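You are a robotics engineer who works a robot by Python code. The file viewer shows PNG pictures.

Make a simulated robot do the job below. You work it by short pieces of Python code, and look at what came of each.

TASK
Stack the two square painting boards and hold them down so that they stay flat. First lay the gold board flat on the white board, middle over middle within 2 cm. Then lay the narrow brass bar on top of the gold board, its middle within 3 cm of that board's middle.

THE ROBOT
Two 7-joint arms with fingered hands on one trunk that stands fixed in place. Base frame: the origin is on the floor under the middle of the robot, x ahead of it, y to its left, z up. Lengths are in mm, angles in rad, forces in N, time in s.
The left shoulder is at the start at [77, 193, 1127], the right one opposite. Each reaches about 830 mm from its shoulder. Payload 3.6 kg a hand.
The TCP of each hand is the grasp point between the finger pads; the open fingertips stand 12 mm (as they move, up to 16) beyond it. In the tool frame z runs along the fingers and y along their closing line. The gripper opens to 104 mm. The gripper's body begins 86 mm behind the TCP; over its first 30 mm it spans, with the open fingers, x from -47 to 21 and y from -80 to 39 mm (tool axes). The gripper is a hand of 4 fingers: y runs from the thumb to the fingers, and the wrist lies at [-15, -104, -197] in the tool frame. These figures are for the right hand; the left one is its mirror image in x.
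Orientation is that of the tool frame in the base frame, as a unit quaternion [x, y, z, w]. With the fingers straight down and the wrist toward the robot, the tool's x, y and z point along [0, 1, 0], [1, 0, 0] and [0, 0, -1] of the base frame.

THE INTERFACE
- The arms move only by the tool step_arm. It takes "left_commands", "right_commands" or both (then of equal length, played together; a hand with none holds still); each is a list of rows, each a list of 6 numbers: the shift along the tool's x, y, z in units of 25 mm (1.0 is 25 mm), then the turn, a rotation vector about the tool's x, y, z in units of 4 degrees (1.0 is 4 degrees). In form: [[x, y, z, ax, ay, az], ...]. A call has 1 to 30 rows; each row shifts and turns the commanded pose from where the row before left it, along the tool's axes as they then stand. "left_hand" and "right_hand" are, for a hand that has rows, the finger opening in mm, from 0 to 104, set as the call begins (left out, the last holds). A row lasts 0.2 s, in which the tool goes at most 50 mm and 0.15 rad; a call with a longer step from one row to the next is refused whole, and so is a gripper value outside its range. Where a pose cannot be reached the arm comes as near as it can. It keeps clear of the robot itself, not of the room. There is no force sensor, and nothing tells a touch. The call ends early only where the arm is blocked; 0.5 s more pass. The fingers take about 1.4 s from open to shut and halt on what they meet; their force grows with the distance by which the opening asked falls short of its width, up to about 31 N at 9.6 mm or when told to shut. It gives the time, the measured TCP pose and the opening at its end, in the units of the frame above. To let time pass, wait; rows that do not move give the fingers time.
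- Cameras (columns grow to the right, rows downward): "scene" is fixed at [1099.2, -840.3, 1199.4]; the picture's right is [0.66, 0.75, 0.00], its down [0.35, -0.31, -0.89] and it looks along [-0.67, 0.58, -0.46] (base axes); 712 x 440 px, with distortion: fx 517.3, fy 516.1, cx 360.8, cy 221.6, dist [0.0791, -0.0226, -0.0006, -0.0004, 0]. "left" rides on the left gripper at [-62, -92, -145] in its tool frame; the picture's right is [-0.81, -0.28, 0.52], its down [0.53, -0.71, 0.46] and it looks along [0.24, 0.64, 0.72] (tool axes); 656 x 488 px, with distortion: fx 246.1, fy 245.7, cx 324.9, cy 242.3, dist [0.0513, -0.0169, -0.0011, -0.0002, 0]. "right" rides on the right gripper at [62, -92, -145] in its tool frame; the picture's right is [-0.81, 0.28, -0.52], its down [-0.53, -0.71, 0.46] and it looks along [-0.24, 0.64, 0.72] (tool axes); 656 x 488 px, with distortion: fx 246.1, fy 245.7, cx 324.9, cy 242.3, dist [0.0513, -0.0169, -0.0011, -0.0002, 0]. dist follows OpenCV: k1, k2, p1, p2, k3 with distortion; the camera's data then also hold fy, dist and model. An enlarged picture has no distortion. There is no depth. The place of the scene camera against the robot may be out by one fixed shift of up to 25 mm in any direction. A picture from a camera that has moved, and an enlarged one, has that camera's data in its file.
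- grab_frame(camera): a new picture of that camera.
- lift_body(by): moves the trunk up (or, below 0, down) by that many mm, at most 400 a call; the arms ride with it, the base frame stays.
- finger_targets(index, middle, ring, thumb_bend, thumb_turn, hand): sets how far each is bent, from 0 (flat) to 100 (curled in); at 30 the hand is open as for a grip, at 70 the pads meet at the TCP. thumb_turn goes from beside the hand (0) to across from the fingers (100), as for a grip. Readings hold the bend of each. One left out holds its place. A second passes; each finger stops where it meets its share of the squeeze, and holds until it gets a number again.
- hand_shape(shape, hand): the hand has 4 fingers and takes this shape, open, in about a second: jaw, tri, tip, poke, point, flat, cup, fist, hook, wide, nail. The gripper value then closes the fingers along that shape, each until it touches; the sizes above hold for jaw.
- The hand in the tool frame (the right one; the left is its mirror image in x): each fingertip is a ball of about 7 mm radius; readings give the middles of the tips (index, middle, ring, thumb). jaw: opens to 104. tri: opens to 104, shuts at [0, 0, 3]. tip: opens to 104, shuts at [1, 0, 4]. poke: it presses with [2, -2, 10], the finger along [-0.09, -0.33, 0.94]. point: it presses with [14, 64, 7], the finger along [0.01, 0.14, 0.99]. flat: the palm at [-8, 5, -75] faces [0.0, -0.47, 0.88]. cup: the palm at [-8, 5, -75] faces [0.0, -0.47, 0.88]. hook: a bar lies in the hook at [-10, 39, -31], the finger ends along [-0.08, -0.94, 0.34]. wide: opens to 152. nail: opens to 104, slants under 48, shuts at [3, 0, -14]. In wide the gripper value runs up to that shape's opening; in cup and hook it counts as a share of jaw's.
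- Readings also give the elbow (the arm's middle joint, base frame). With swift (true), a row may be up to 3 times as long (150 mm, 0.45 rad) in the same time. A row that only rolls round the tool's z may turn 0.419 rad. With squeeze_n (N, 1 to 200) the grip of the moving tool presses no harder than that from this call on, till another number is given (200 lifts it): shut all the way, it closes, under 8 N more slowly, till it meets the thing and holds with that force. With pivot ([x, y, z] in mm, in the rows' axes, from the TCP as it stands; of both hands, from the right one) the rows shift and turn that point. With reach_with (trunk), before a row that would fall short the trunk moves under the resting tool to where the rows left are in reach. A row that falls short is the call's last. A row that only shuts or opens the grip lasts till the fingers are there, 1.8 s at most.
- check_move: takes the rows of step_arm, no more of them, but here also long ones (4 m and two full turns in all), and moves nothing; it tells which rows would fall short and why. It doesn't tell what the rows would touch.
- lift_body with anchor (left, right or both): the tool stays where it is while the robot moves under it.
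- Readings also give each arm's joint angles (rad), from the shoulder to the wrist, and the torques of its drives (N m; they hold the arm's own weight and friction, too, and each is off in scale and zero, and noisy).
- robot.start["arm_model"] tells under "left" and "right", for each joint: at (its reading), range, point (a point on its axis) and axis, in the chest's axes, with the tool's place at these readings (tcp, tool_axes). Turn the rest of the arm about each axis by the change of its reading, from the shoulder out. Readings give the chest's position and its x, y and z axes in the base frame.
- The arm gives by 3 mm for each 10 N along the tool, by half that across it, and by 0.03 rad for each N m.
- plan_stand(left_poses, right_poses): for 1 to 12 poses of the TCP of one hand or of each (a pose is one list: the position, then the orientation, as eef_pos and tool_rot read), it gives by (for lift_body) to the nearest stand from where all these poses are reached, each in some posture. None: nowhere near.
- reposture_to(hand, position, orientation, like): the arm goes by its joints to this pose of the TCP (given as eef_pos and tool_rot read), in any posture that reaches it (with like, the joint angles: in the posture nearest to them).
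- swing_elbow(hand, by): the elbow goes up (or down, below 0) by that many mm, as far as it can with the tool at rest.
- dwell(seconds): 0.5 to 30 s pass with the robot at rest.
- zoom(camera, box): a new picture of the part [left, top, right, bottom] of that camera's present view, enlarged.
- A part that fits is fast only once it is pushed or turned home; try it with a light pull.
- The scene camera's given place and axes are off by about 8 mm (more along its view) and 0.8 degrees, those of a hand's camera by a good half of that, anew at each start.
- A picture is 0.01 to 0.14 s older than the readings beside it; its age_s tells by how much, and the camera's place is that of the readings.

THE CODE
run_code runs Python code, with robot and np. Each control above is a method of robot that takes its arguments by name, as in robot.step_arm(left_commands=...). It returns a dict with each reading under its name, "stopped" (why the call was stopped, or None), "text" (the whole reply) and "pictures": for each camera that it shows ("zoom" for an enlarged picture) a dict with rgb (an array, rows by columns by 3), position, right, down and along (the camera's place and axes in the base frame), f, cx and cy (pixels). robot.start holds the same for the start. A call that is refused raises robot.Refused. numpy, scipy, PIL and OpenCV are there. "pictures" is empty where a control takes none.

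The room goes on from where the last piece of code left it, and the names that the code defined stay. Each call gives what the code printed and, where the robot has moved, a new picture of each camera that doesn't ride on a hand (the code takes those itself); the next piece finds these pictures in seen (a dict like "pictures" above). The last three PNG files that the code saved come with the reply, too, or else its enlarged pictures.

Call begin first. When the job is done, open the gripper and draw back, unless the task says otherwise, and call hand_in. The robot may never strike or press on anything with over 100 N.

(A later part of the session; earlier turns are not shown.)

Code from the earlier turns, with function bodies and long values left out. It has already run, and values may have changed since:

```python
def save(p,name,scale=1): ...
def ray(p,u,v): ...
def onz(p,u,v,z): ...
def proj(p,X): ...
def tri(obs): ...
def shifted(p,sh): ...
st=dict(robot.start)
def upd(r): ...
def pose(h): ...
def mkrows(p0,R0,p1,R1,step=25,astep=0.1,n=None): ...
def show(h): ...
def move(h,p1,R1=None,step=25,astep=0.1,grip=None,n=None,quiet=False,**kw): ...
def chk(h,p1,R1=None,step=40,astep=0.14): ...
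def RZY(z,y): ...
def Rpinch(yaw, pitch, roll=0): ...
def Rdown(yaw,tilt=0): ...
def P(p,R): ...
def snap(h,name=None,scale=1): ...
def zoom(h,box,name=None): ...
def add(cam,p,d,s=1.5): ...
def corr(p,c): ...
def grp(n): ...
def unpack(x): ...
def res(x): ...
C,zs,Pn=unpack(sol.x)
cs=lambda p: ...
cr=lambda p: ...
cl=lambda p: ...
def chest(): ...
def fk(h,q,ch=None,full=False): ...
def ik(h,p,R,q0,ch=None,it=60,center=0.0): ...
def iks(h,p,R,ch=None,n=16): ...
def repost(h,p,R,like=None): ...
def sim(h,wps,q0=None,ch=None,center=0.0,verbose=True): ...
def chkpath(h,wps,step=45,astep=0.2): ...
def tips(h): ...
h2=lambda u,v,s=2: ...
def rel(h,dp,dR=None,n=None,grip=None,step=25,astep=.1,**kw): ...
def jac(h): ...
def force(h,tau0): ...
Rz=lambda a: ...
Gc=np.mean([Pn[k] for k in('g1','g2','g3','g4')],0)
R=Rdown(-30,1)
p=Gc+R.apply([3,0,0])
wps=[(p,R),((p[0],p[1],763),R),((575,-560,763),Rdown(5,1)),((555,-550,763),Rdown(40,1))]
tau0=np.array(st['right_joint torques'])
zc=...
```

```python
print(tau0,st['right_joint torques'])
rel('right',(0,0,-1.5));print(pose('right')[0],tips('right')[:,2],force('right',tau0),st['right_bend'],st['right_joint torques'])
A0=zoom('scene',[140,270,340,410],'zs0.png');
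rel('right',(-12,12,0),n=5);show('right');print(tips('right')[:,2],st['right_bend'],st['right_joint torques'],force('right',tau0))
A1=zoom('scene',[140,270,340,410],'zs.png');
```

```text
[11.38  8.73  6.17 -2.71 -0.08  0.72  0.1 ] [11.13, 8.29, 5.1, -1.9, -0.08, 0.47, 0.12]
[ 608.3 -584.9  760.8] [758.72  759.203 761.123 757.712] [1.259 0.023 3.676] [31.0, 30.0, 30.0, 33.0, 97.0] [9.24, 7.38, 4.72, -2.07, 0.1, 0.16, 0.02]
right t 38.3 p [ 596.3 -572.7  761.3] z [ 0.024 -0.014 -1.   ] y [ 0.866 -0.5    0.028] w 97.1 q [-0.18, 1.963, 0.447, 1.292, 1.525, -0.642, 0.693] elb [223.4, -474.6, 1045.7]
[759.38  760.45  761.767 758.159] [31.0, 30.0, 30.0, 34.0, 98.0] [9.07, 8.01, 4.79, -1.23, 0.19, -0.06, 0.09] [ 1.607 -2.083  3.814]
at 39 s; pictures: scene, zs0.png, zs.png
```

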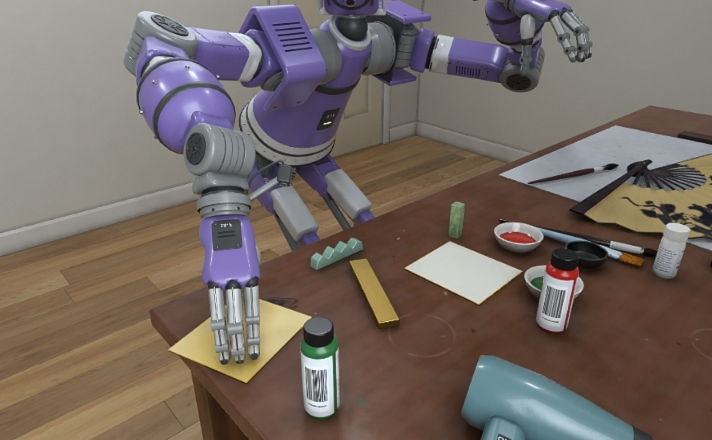

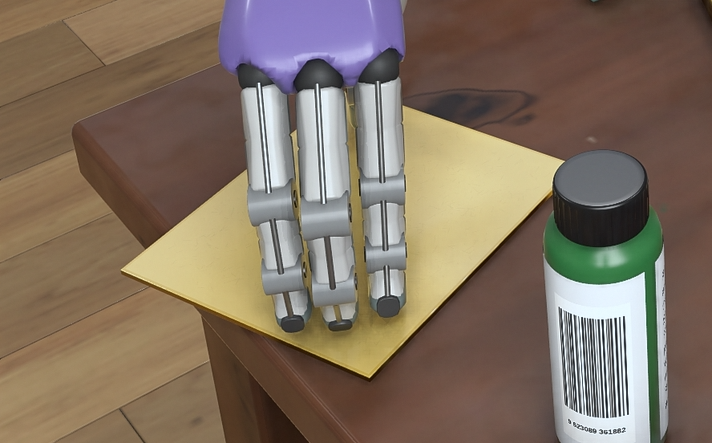

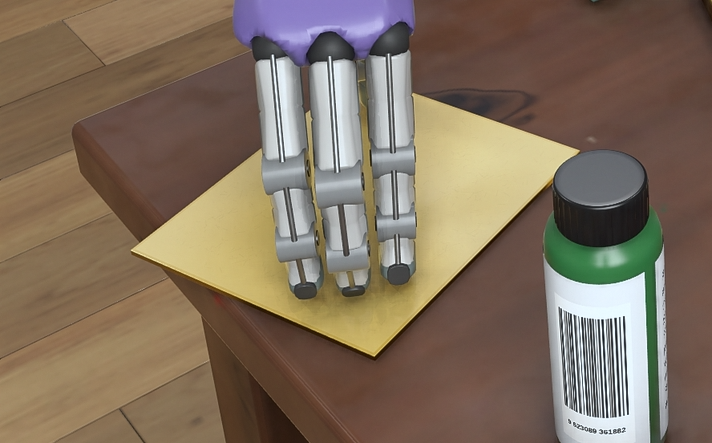

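```python
ZB=753.3
def gold_from(p,d,z=ZB):
    # d: corner name -> pixel ; returns centre and yaw of the long axis (g1->g2)
    loc={'g1':(-68,-60.2),'g2':(68,-60.2),'g3':(68,60.2),'g4':(-68,60.2)}
    X=np.array([onz(p,*uv,z)[:2] for uv in d.values()]);L=np.array([loc[k] for k in d])
    Xc,Lc=X-X.mean(0),L-L.mean(0);a=np.arctan2(np.sum(Lc[:,0]*Xc[:,1]-Lc[:,1]*Xc[:,0]),np.sum(Lc*Xc))
    M=np.array([[np.cos(a),-np.sin(a)],[np.sin(a),np.cos(a)]]);c=X.mean(0)-M@L.mean(0)
    return c,round(float(np.degrees(a)),1),round(float(np.abs(L@M.T+c-X).max()),1)
print(gold_from(cs(A0),dict(g2=(120,270),g3=(370,377))),gold_from(cs(A1),dict(g2=(131,252),g3=(376,355),g4=(580,151))))
rel('right',(-20,15,0),Rz(30),n=14);show('right');print(tips('right')[:,2],st['right_bend'],st['right_joint torques'])
A2=zoom('scene',[140,260,340,400],'zs.png');
```

```text
(array([ 604.1  , -586.871]), -69.0, 0.1) (array([ 597.17, -579.59]), -69.4, 0.8)
right t 44.1 p [ 575.6 -556.2  762.4] z [ 0.025  0.006 -1.   ] y [ 1.    -0.009  0.025] w 93.2 q [-0.258, 1.812, 0.661, 1.234, 1.993, -0.693, -0.284] elb [195.3, -490.4, 1015.4]
[760.382 760.165 762.566 758.82 ] [31.0, 29.0, 30.0, 38.0, 97.0] [8.02, 7.53, 4.88, -0.52, 0.1, -0.09, -0.02]
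at 45 s; pictures: scene, zs.png
```

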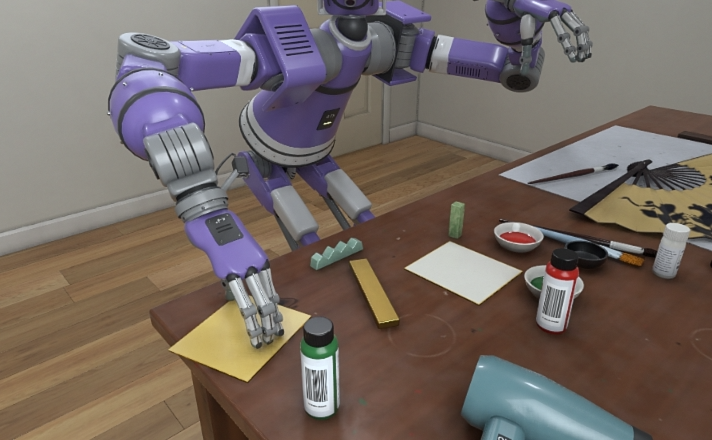

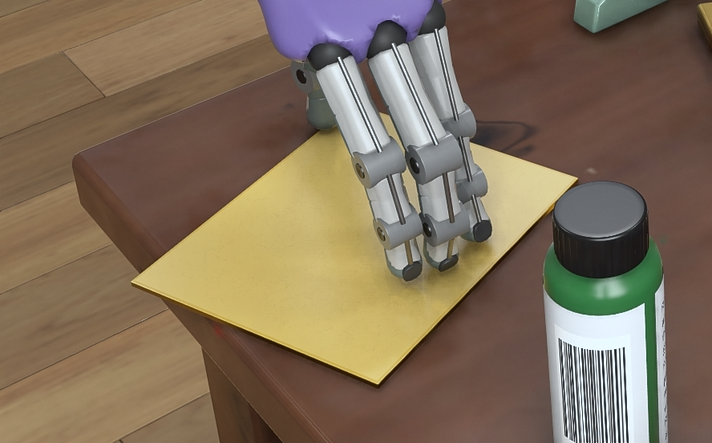

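```python
print(gold_from(cs(A2),dict(g2=(131,283),g3=(378,384),g4=(579,178))))
rel('right',(0,0,30),n=3)
move('right',(540,-540,850),Rdown(35))
zoom('scene',[130,170,330,330],'zs0.png');print(st['right_fingertips'],st['right_bend'])
r=upd(robot.finger_targets(index=18,middle=18,ring=18,thumb_bend=15,thumb_turn=100,hand='right'));print(st['right_fingertips'],st['right_bend'])
zoom('scene',[130,170,330,330],'zs1.png');
r=upd(robot.finger_targets(thumb_bend=5,thumb_turn=0,hand='right'));print(st['right_fingertips'],st['right_bend'])
zoom('scene',[130,170,330,330],'zs2.png');
```

```text
(array([ 595.955, -579.085]), -68.6, 0.6)
err [-0.2  2.1 -2.3] 0.12 deg
right t 49.8 p [ 539.8 -537.9  847.7] z [ 0.002 -0.001 -1.   ] y [0.819 0.573 0.001] w 97.7 q [-0.199, 1.845, 0.829, 1.016, 2.3, -1.241, -1.04] elb [201.9, -484.1, 1031.9]
[[6.3, 56.8, 3.5], [-11.1, 59.0, 3.7], [-28.2, 60.1, 1.2], [-0.4, -59.8, 1.1]] [31.0, 30.0, 30.0, 34.0, 97.0]
[[8.2, 70.6, -2.7], [-10.6, 79.2, -0.3], [-29.4, 76.0, -6.3], [1.5, -72.2, -2.2]] [21.0, 18.0, 18.0, 12.0, 97.0]
[[7.6, 73.3, -4.3], [-10.6, 79.2, -0.3], [-29.4, 76.0, -6.3], [59.7, -75.3, -21.6]] [19.0, 18.0, 18.0, 0.0, 61.0]
at 53 s; pictures: scene, zs0.png, zs1.png, zs2.png
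```

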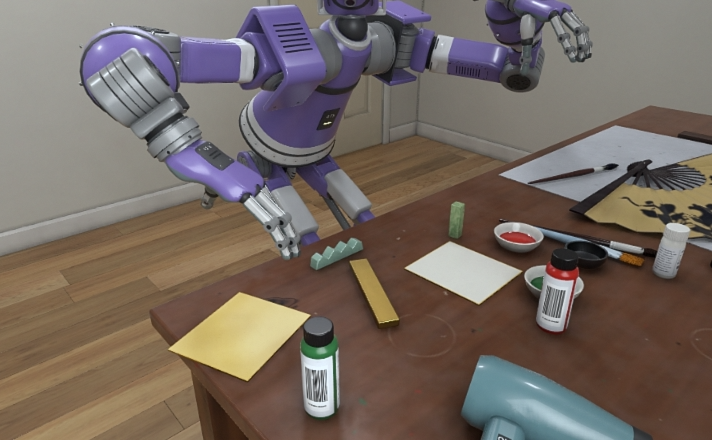

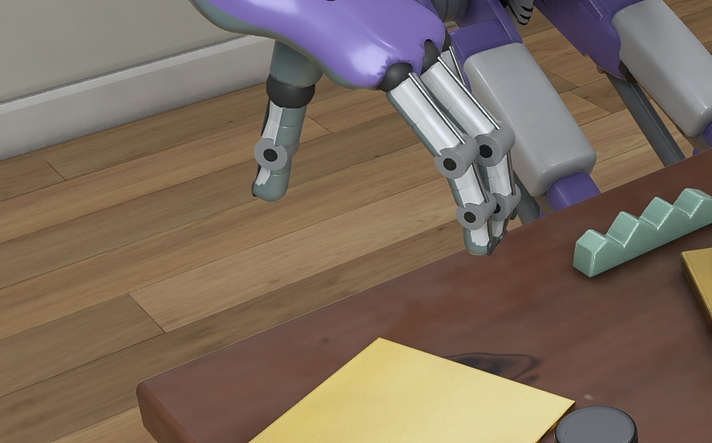

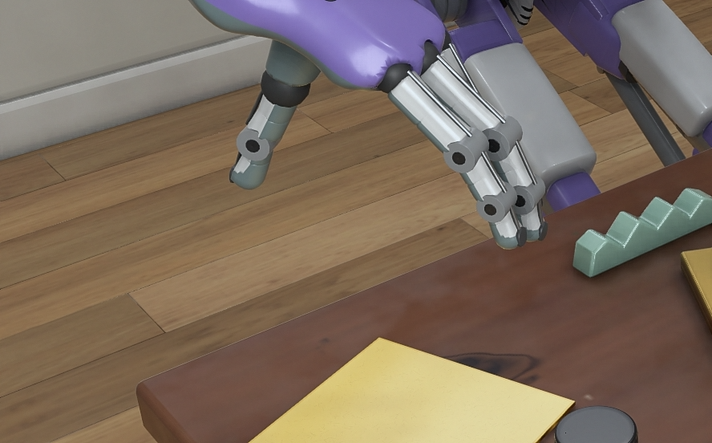

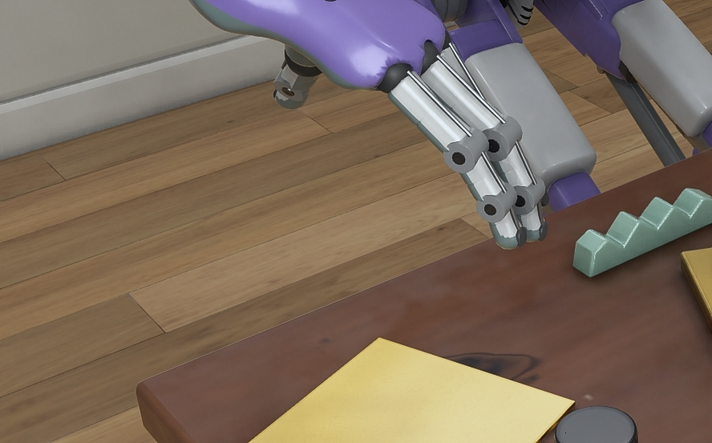

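```python
r=upd(robot.finger_targets(index=21,middle=22,ring=12,thumb_bend=22,thumb_turn=100,hand='right'))
upd(robot.dwell(seconds=1.0));print(st['right_fingertips'],st['right_bend'])
zoom('scene',[190,185,320,275],'zs1.png');
```

```text
[[8.2, 71.0, -3.0], [-11.0, 73.1, 1.7], [-30.2, 84.1, -11.1], [0.8, -66.0, -0.9]] [21.0, 22.0, 12.0, 16.0, 99.0]
at 55 s; pictures: scene, zs1.png
```

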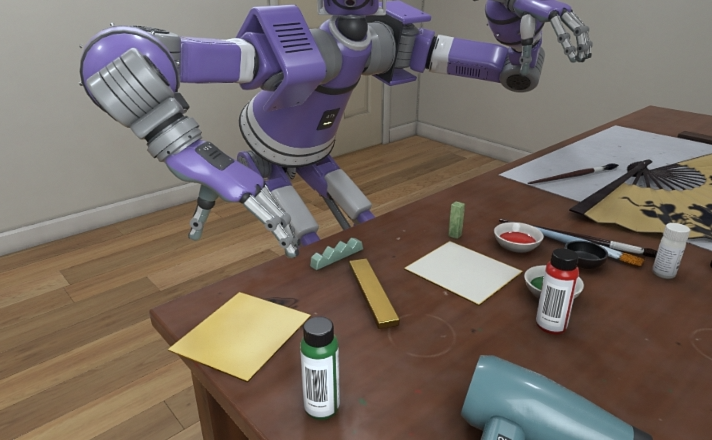

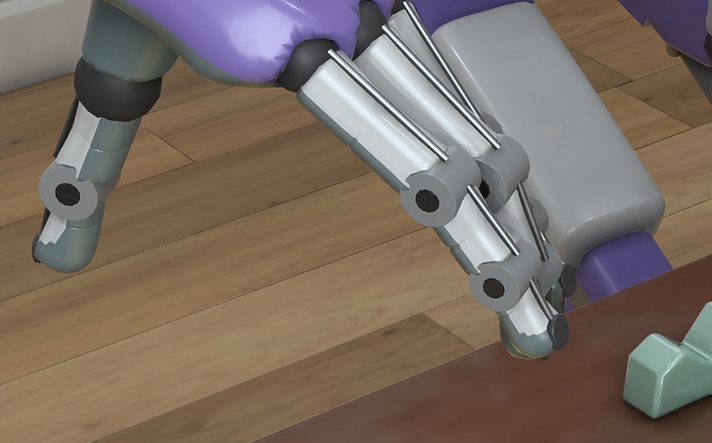

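```python
R=Rdown(-22.3,1.0);p=np.array([596,-579,0.])-R.apply([-5.1,3.5,0]);p[2]=790
move('right',p+[0,0,30],R);move('right',p,R,step=10)
move('right',(p[0],p[1],764),R,step=6);print(tips('right'))
tau0=np.array(st['right_joint torques']);zc=pose('right')[0][2]
for i in range(6):
    rel('right',(0,0,-1.5));zc-=1.5;F=force('right',tau0)
    print(round(zc,1),pose('right')[0],tips('right')[:,2],F,st['right_bend'])
    if F[2]>3.0:break
A3=zoom('scene',[140,260,340,400],'zs.png');
```

```text
err [-0.897 -1.946  0.3  ] 0.29 deg
right t 57.4 p [ 593.8 -574.9  820.3] z [ 0.012 -0.007 -1.   ] y [ 0.926 -0.377  0.013] w 123.1 q [-0.094, 1.932, 0.548, 1.225, 1.693, -0.789, 0.342] elb [212.0, -479.8, 1051.2]
err [1.803 0.654 0.9  ] 0.46 deg
right t 58.6 p [ 596.5 -572.3  790.9] z [ 0.01  -0.008 -1.   ] y [ 0.927 -0.375  0.012] w 123.1 q [-0.152, 1.927, 0.532, 1.244, 1.676, -0.712, 0.377] elb [211.8, -480.1, 1039.5]
err [-0.697 -0.746 -1.1  ] 0.5 deg
right t 60.1 p [ 594.  -573.7  762.9] z [ 0.023 -0.006 -1.   ] y [ 0.923 -0.384  0.024] w 123.1 q [-0.208, 1.918, 0.515, 1.255, 1.653, -0.632, 0.419] elb [216.2, -482.1, 1033.0]
[[ 662.613 -593.377  767.619]
 [ 657.287 -611.939  762.907]
 [ 659.768 -633.813  775.902]
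 [ 533.367 -547.61   762.229]]
761.4 [ 592.9 -574.2  761.8] [766.519 761.807 774.802 761.129] [-4.749  1.394  2.753] [21.0, 22.0, 12.0, 16.0, 99.0]
759.9 [ 593.5 -574.7  761.2] [765.919 761.207 774.202 760.529] [-4.259  1.477  3.251] [21.0, 22.0, 12.0, 16.0, 99.0]
at 61 s; pictures: scene, zs.png
```

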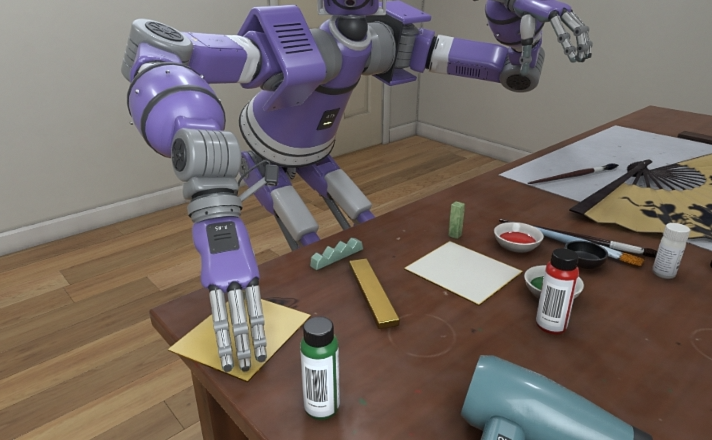

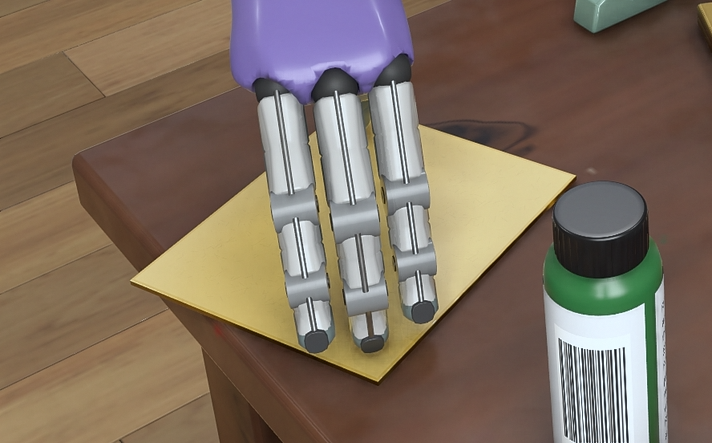

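```python
for i in range(2):
    rel('right',(0,0,-1.6));zc-=1.6;F=force('right',tau0)
    print(round(zc,1),pose('right')[0],tips('right')[:,2],F,st['right_bend'])
rel('right',(-12,8,0),Rz(8),n=6);show('right');print(tips('right'),st['right_bend'],st['right_joint torques'])
A4=zoom('scene',[140,260,340,400],'zs.png');
```

```text
758.3 [ 592.5 -573.4  760.3] [764.709 759.977 772.913 760.322] [-4.231  1.084  3.633] [21.0, 22.0, 12.0, 26.0, 90.0]
756.7 [ 592.6 -573.3  759.8] [764.411 759.673 772.629 760.639] [-3.51   0.851  4.752] [21.0, 22.0, 12.0, 22.0, 90.0]
right t 64.1 p [ 581.8 -563.9  758.7] z [ 0.021 -0.001 -1.   ] y [ 0.967 -0.255  0.021] w 123.5 q [-0.188, 1.847, 0.548, 1.295, 1.716, -0.639, 0.208] elb [200.5, -491.1, 1024.3]
[[ 652.461 -574.095  763.214]
 [ 648.317 -593.353  757.851]
 [ 655.149 -614.556  771.427]
 [ 520.684 -534.834  758.564]] [21.0, 22.0, 12.0, 22.0, 90.0] [9.25, 8.5, 5.77, -1.06, 0.09, 0.13, -0.03]
at 64 s; pictures: scene, zs.png
```

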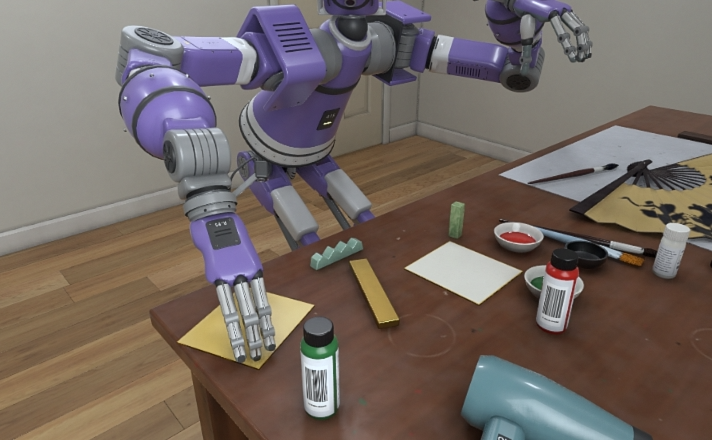

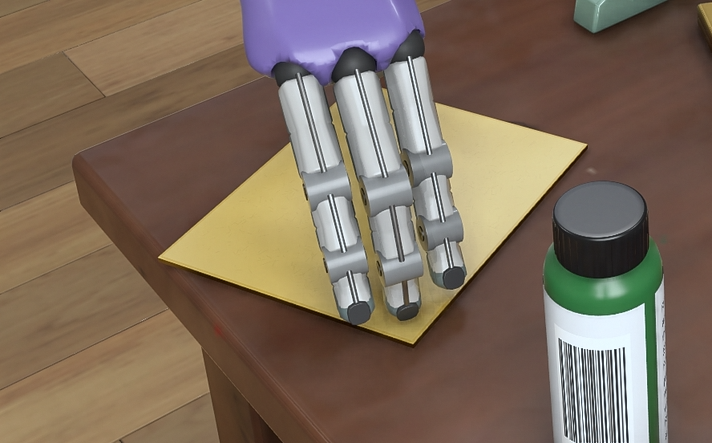

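```python
print(gold_from(cs(A4),dict(g2=(158,258),g3=(415,344),g4=(588,145))))
p0,R0_=pose('right')
chkpath('right',[(p0+[-20,12,0],Rz(25)*R0_),(p0+[-30,20,0],Rz(60)*R0_)])
rel('right',(-20,12,0),Rz(25),n=14);show('right');print(tips('right'),st['right_bend'],st['right_joint torques'])
A5=zoom('scene',[140,250,340,390],'zs.png');
```

```text
(array([ 584.5  , -563.181]), -65.4, 0.3)
7 every row is in reach
right fingertips at the last pose, as now bent (base frame): [[595.0, -489.0, 761.0], [610.0, -502.0, 756.0], [631.0, -507.0, 769.0], [496.0, -585.0, 756.0]]
right t 67.2 p [ 561.9 -554.1  758.2] z [ 0.017  0.004 -1.   ] y [0.984 0.179 0.017] w 123.8 q [-0.314, 1.787, 0.731, 1.189, 2.152, -0.778, -0.602] elb [192.7, -494.3, 1005.0]
[[ 630.229 -533.352  762.428]
 [ 635.823 -551.842  756.74 ]
 [ 649.848 -568.826  770.702]
 [ 493.072 -553.499  758.257]] [21.0, 22.0, 12.0, 20.0, 90.0] [8.2, 7.77, 5.96, -1.6, 0.08, 0.37, -0.07]
at 67 s; pictures: scene, zs.png
```

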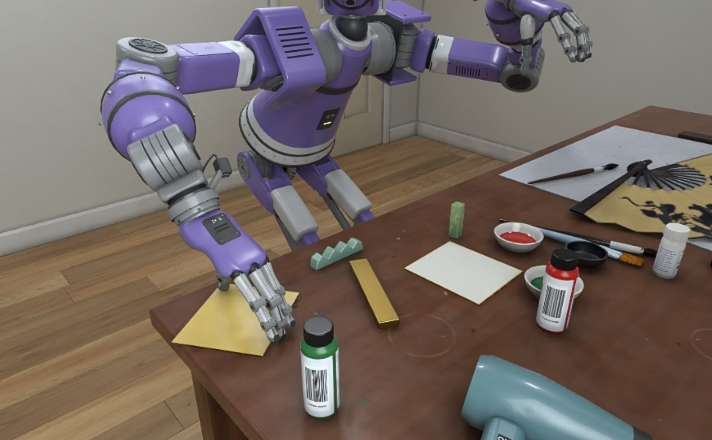

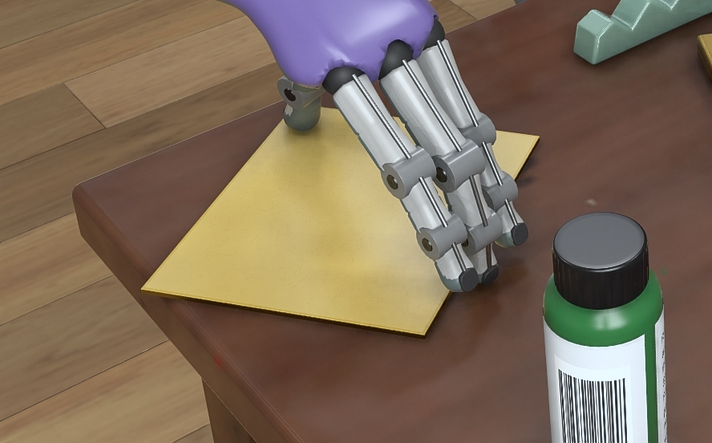

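```python
ZB=752.5
print(gold_from(cs(A5),dict(g2=(140,289),g3=(425,334),g4=(540,135))))
zoom('right',[250,170,420,400],'zr.png');
rel('right',(0,0,40),n=4);show('right');print(st['right_fingertips'],st['right_bend'])
A6=zoom('scene',[140,250,340,390],'zs.png');
V6=snap('right','v6.png',2)
```

```text
(array([ 562.177, -564.732]), -54.3, 0.5)
right t 68.3 p [ 561.2 -554.3  796. ] z [ 0.02   0.002 -1.   ] y [0.983 0.18  0.02 ] w 123.8 q [-0.206, 1.777, 0.742, 1.192, 2.082, -0.88, -0.552] elb [184.4, -493.9, 1016.1]
[[8.2, 71.0, -3.0], [-11.0, 73.1, 2.7], [-30.2, 84.1, -11.1], [12.1, -66.8, -1.3]] [21.0, 22.0, 12.0, 20.0, 91.0]
at 68 s; pictures: scene, zr.png, zs.png, v6.png
```

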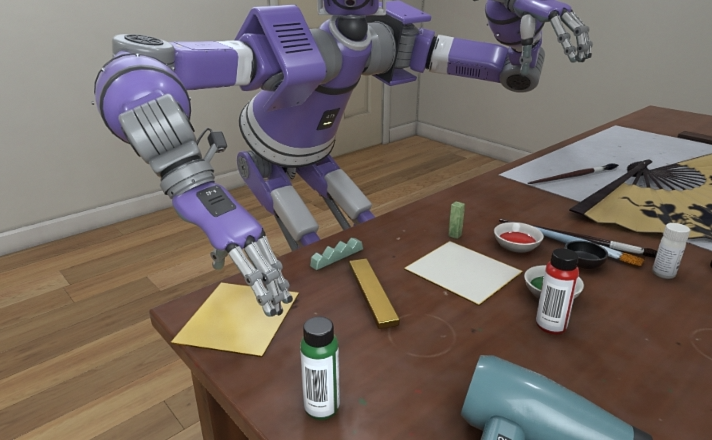

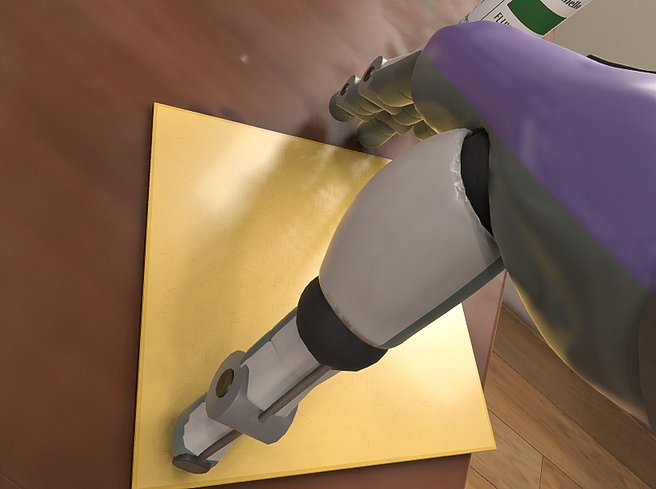

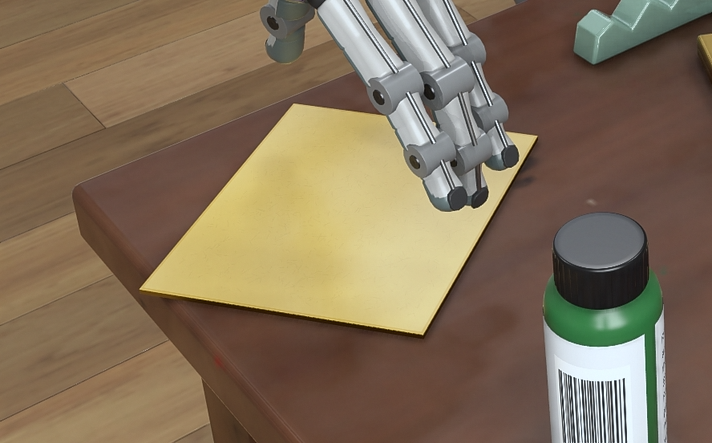

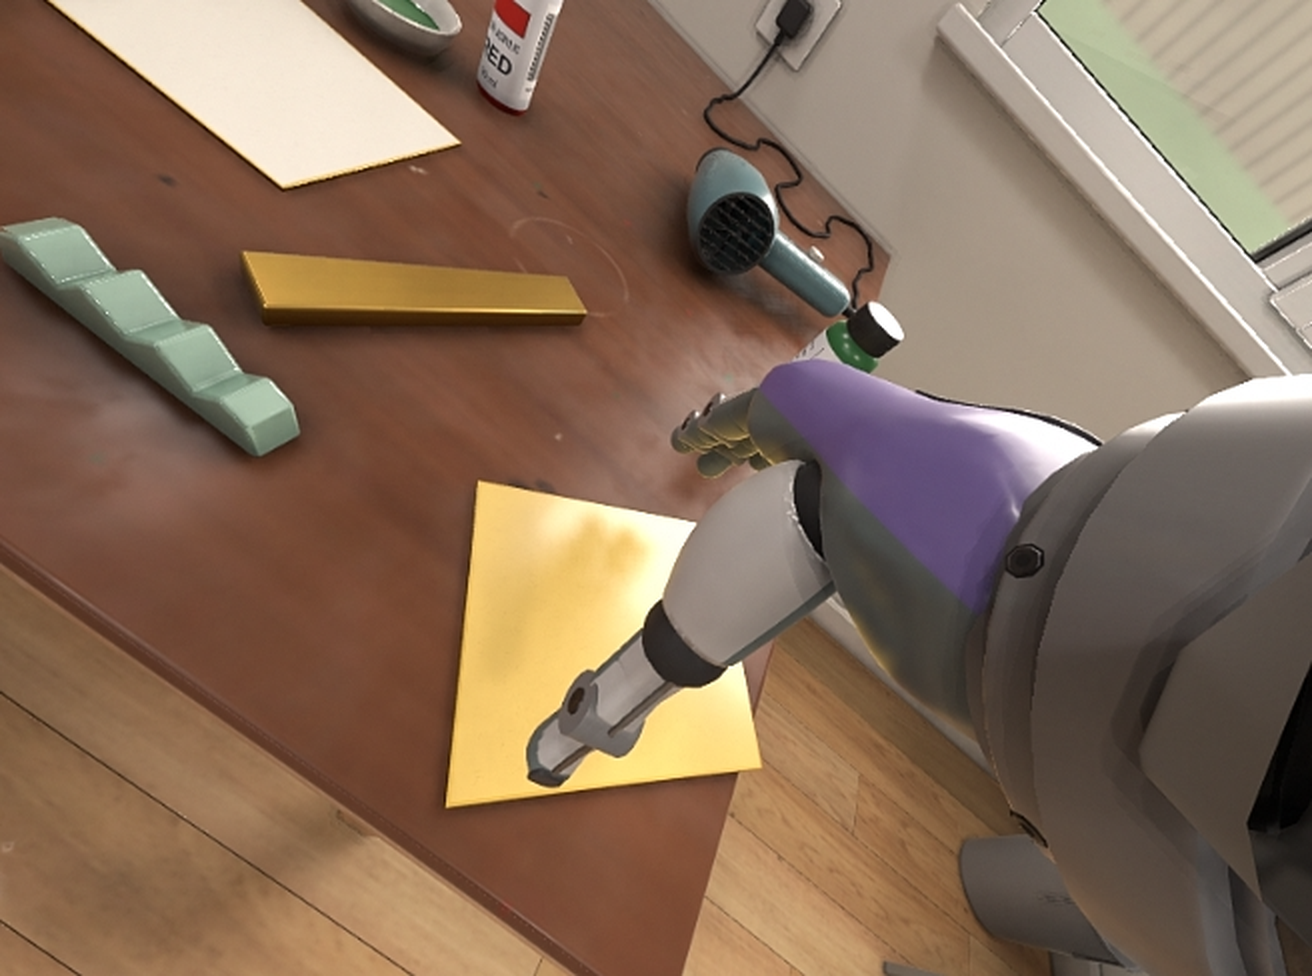

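```python
print(gold_from(cs(A6),dict(g1=(293,103),g2=(139,290),g3=(424,334),g4=(538,136))),gold_from(cr(V6),dict(g1=h2(445,806),g2=h2(762,768),g4=h2(478,481))))
r=upd(robot.hand_shape(shape='wide',hand='right'));upd(robot.dwell(seconds=1.0))
print(st['right_fingertips'],st['right_bend'],st['right_grip_width'])
zoom('scene',[170,200,340,340],'zs1.png');
```

```text
(array([ 562.104, -565.431]), -54.2, 0.4) (array([ 560.917, -564.019]), -54.4, 0.5)
[[5.9, 82.8, -13.5], [-11.6, 82.6, -13.1], [-27.1, 84.2, -16.9], [1.3, -84.4, -14.9]] [14.0, 16.0, 13.0, 0.0, 100.0] 151.2
at 70 s; pictures: scene, zs1.png
```

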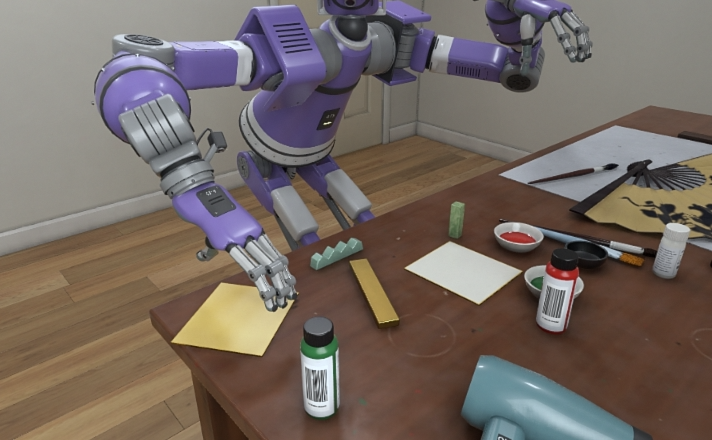

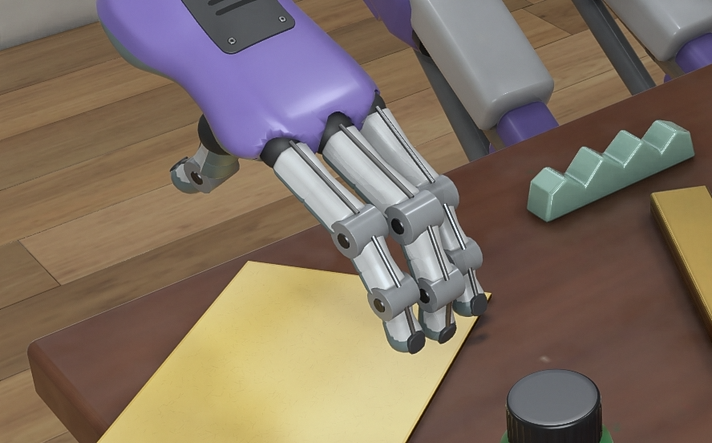

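```python
Gc=np.array([561.5,-564.7,0]);R=Rdown(-39,0.5);p=Gc-R.apply([3.6,-0.8,0]);p[2]=775
chkpath('right',[(p,R),((p[0],p[1],741),R),((p[0]+2,p[1],741),Rdown(25,.5))])
move('right',(p[0],p[1],790),R);move('right',(p[0],p[1],752),R,step=8);print(tips('right'))
zoom('scene',[140,250,340,390],'zs.png');V7=snap('right','v7.png',2)
```

```text
12 every row is in reach
right fingertips at the last pose, as now bent (base frame): [[634.0, -526.0, 756.0], [641.0, -541.0, 755.0], [649.0, -556.0, 759.0], [485.0, -602.0, 756.0]]
err [0.044 1.801 0.   ] 0.5 deg
right t 72.5 p [ 559.9 -566.2  790. ] z [ 0.012 -0.001 -1.   ] y [ 0.773 -0.634  0.01 ] w 151.2 q [-0.031, 1.798, 0.55, 1.485, 1.248, -0.951, 0.923] elb [178.6, -495.1, 1028.8]
err [ 1.344 -0.399  1.2  ] 0.47 deg
right t 74.0 p [ 561.2 -568.4  753.2] z [ 0.006 -0.008 -1.   ] y [ 0.782 -0.623  0.01 ] w 151.2 q [-0.117, 1.81, 0.529, 1.471, 1.223, -0.853, 0.963] elb [187.6, -491.6, 1019.3]
[[ 629.537 -615.287  767.502]
 [ 618.475 -628.849  767.145]
 [ 610.041 -641.935  770.999]
 [ 495.925 -514.655  767.262]]
at 74 s; pictures: scene, zs.png, v7.png
```

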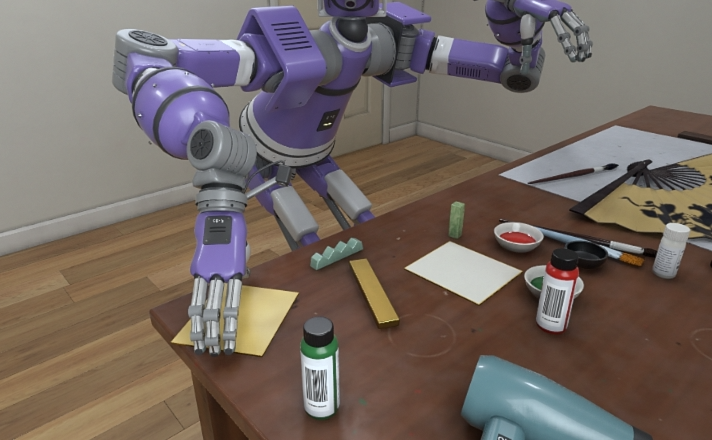

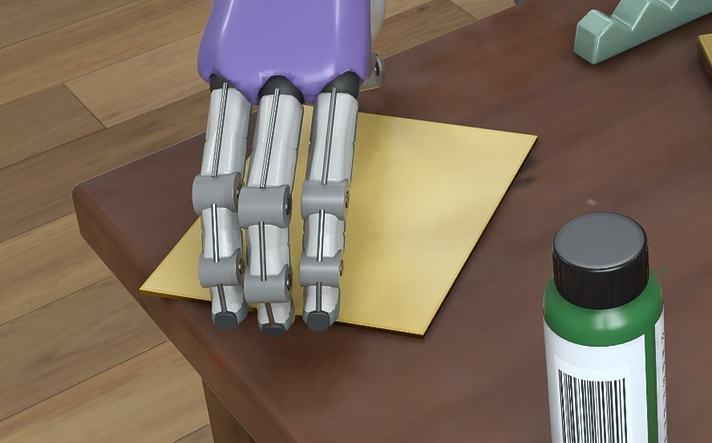

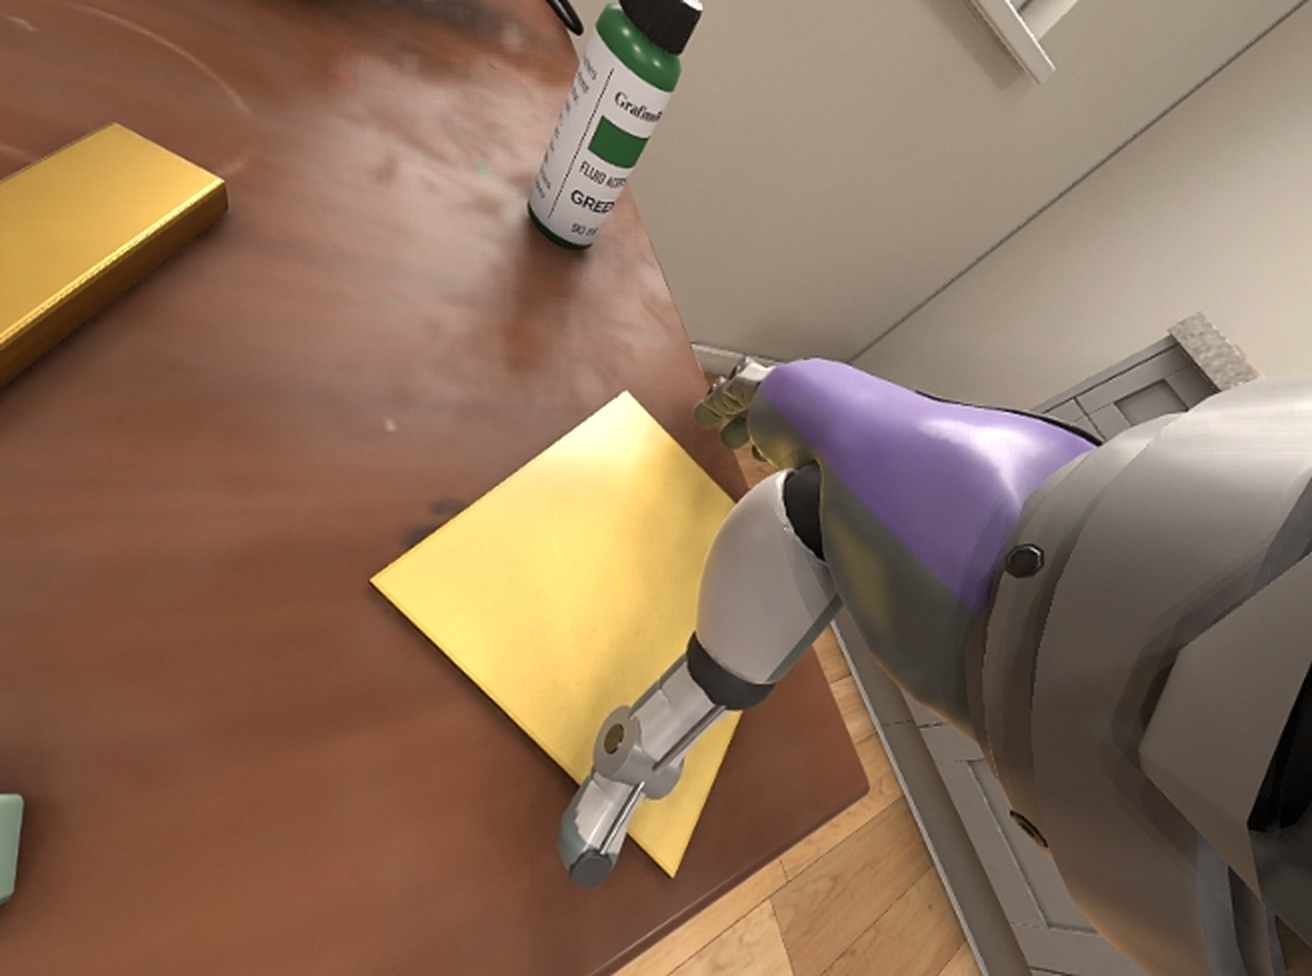

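```python
rel('right',(0,0,-7),n=3);print(tips('right')[:,2])
tau0=np.array(st['right_joint torques']);zc=pose('right')[0][2]
for i in range(4):
    rel('right',(0,0,-1.3));zc-=1.3;F=force('right',tau0)
    print(round(zc,1),pose('right')[0],tips('right')[:,2],F,st['right_bend'],st['right_joint torques'])
    if tips('right')[[0,3],2].max()<757.0:break
```

```text
[759.42  759.094 762.975 759.333]
743.9 [ 559.3 -570.   744.7] [758.92  758.594 762.475 758.833] [-4.779  0.998  3.576] [14.0, 16.0, 13.0, 0.0, 100.0] [9.91, 10.69, 7.3, -1.41, -0.38, 0.52, 0.13]
742.6 [ 560.6 -568.3  744. ] [758.22  757.894 761.775 758.133] [-5.19   1.592  3.907] [14.0, 16.0, 13.0, 0.0, 100.0] [9.85, 10.59, 7.29, -1.66, -0.38, 0.54, 0.13]
741.3 [ 559.8 -568.8  742.1] [756.402 756.045 759.899 756.162] [-3.42   0.657  3.697] [14.0, 16.0, 13.0, 0.0, 100.0] [9.61, 10.11, 6.99, -1.22, -0.31, 0.42, 0.1]
at 76 s; pictures: scene
```

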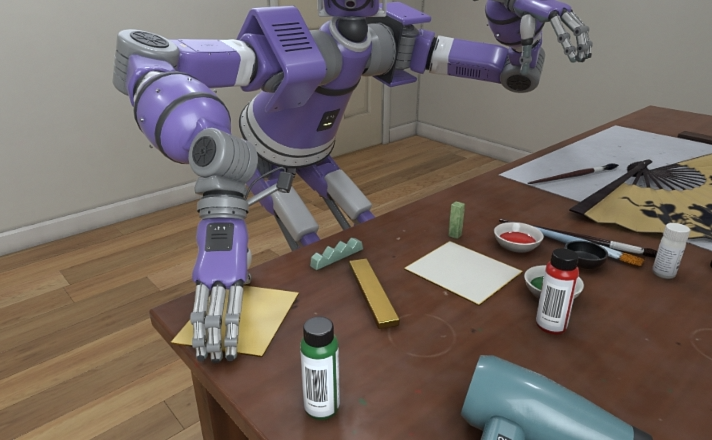

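```python
rel('right',(0,0,-0.7))
rel('right',(3,5,0),Rz(30),n=14);show('right');print(tips('right'),st['right_bend'],st['right_joint torques'])
A7=zoom('scene',[140,250,340,390],'zs.png');V8=snap('right','v8.png',2)
```

```text
right t 80.1 p [ 562.6 -564.6  742.8] z [ 0.014 -0.007 -1.   ] y [ 0.989 -0.149  0.015] w 152.1 q [-0.204, 1.766, 0.599, 1.321, 1.754, -0.658, 0.017] elb [183.7, -495.1, 1007.7]
[[ 643.825 -570.442  758.152]
 [ 642.576 -587.555  756.549]
 [ 641.561 -603.866  761.045]
 [ 479.228 -551.422  756.273]] [14.0, 16.0, 13.0, 0.0, 100.0] [8.23, 9.8, 6.36, -1.42, 0.11, 0.37, -0.07]
at 80 s; pictures: scene, zs.png, v8.png
```

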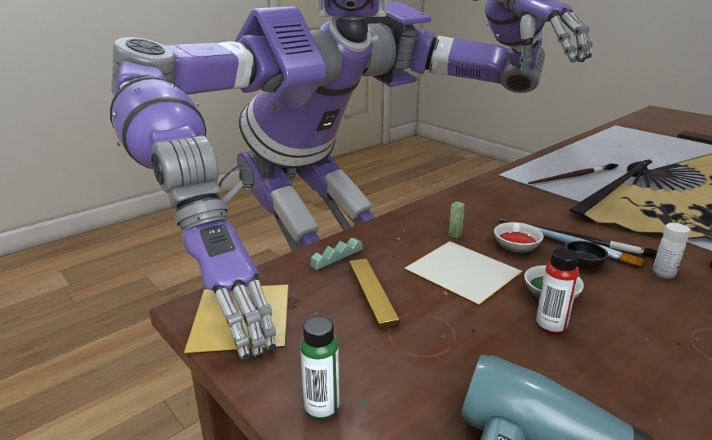

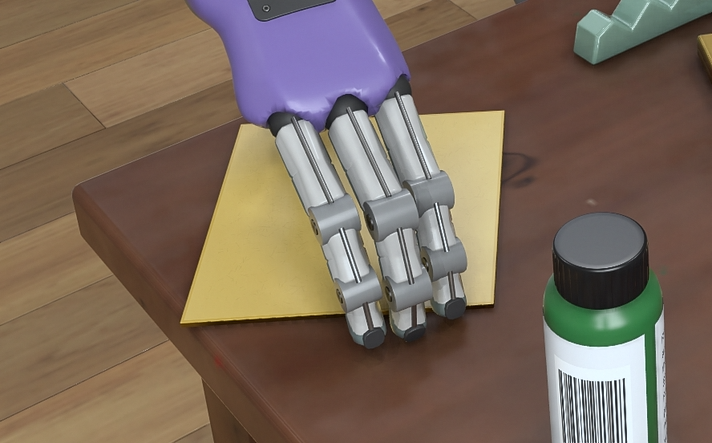

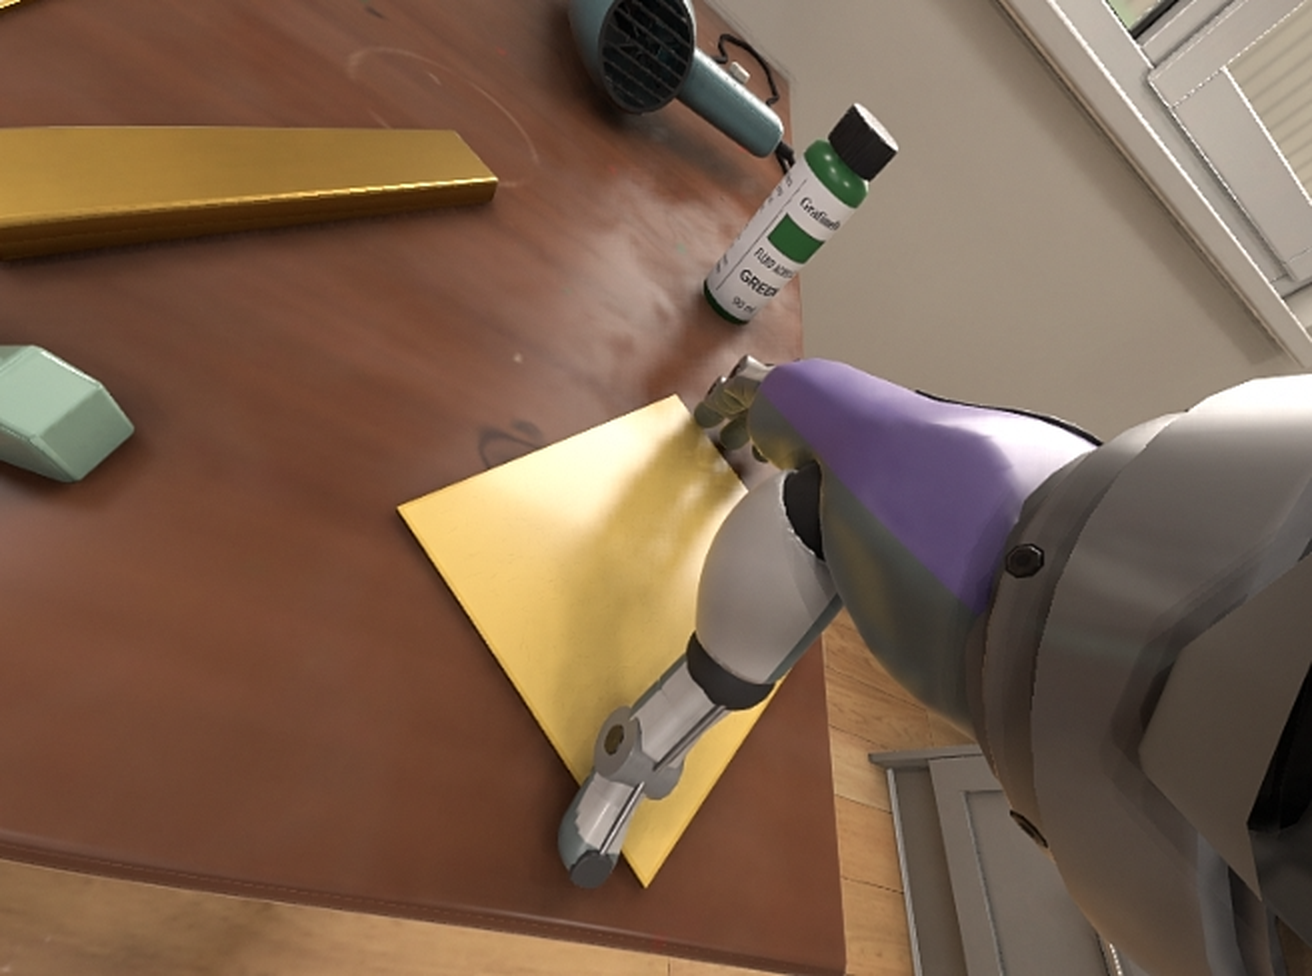

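```python
print(gold_from(cs(A7),dict(g1=(240,125),g2=(180,322),g3=(494,304),g4=(504,111))))
rel('right',(0,18,0),Rz(32),n=15);show('right');print(tips('right'),st['right_bend'],st['right_joint torques'])
A8=zoom('scene',[140,250,340,390],'zs.png');V9=snap('right','v9.png',2)
```

```text
(array([ 563.411, -563.745]), -36.3, 0.7)
right t 83.4 p [ 564.1 -546.4  743.6] z [ 0.015  0.005 -1.   ] y [0.919 0.395 0.016] w 151.8 q [-0.483, 1.847, 0.836, 1.049, 2.398, -0.883, -0.984] elb [210.7, -485.4, 998.0]
[[ 636.877 -508.13   758.763]
 [ 644.148 -523.729  757.401]
 [ 651.896 -538.133  761.852]
 [ 485.956 -579.953  758.582]] [14.0, 16.0, 13.0, 0.0, 100.0] [9.2, 6.57, 5.76, -1.39, 0.44, 0.16, -0.03]
at 83 s; pictures: scene, zs.png, v9.png
```

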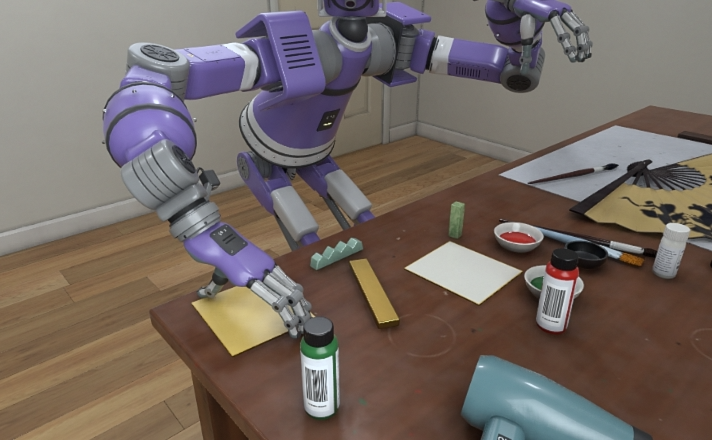

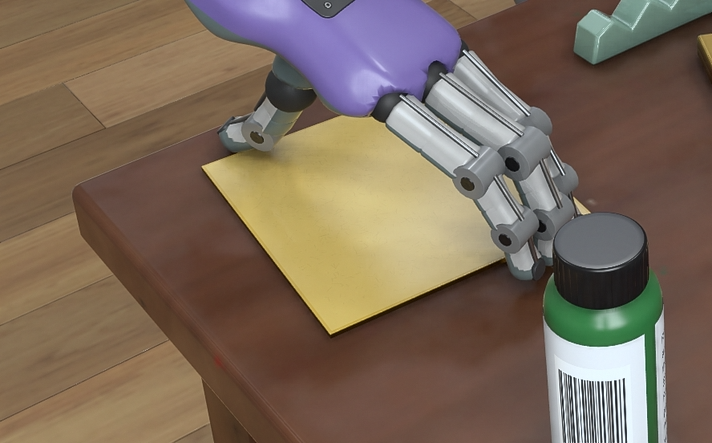

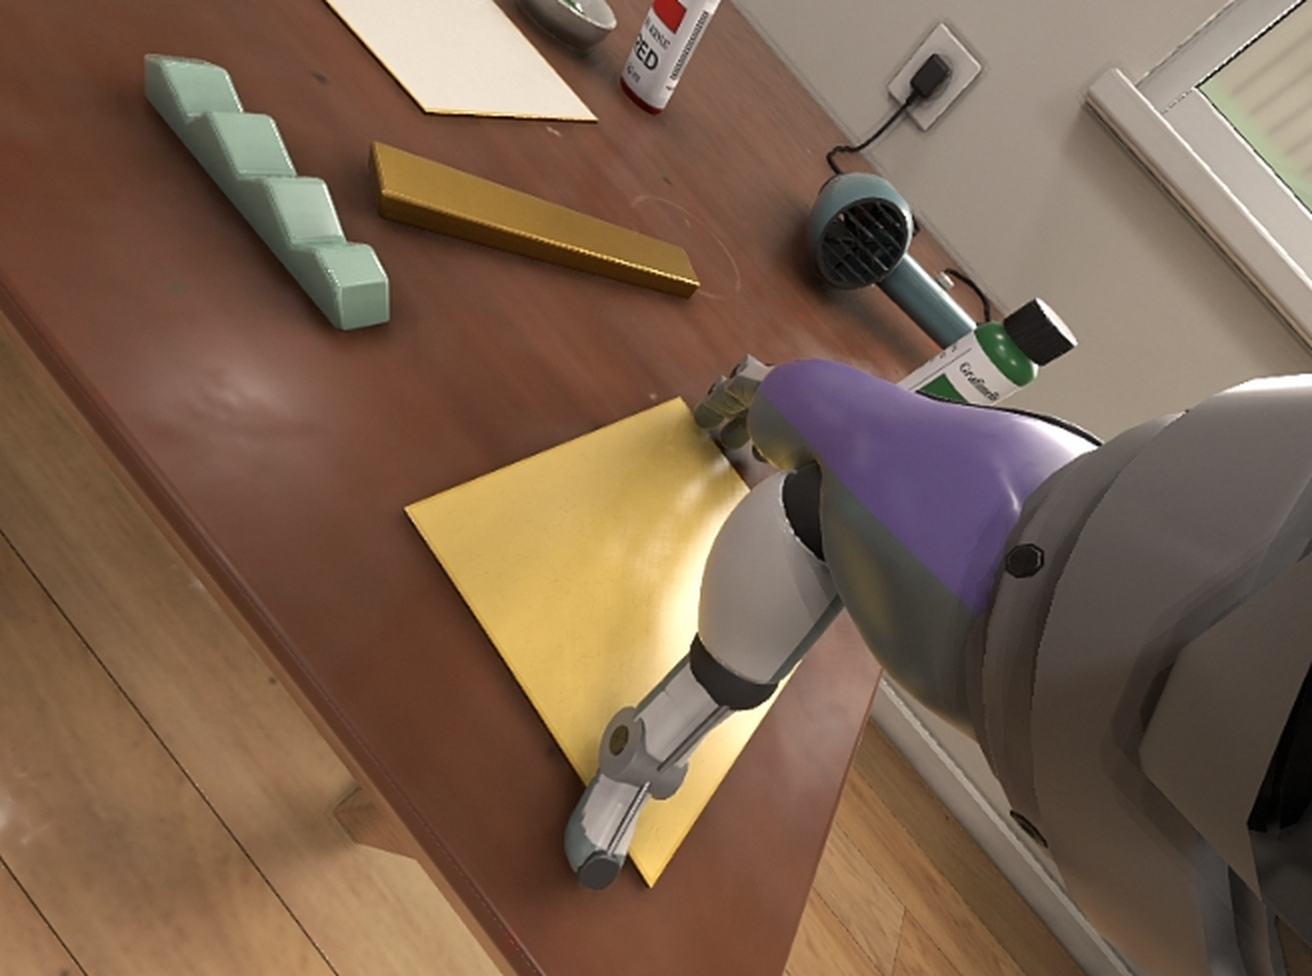

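```python
print(gold_from(cs(A8),dict(g1=(202,166),g2=(331,332))),gold_from(cr(V9),dict(g1=h2(651,887),g3=h2(680,397),g4=h2(404,509))))
rel('right',(0,0,0),Rz(-8),n=3)
rel('right',(0,0,12),n=2)
rel('right',(0,0,0),Rz(-20),n=6);show('right');print(tips('right'))
A9=zoom('scene',[140,250,340,390],'zs.png');V10=snap('right','v9.png',2)
```

```text
(array([ 563.859, -545.623]), -4.8, 0.8) (array([ 563.793, -546.233]), -4.6, 0.4)
right t 87.0 p [ 562.7 -543.7  752.6] z [ 0.01   0.001 -1.   ] y [ 0.996 -0.086  0.01 ] w 151.9 q [-0.166, 1.749, 0.616, 1.374, 1.751, -0.702, -0.016] elb [176.5, -495.2, 1002.5]
[[ 644.853 -543.708  768.418]
 [ 644.35  -561.327  766.696]
 [ 644.079 -577.973  770.277]
 [ 478.449 -536.64   767.069]]
at 87 s; pictures: scene, zs.png, v9.png
```

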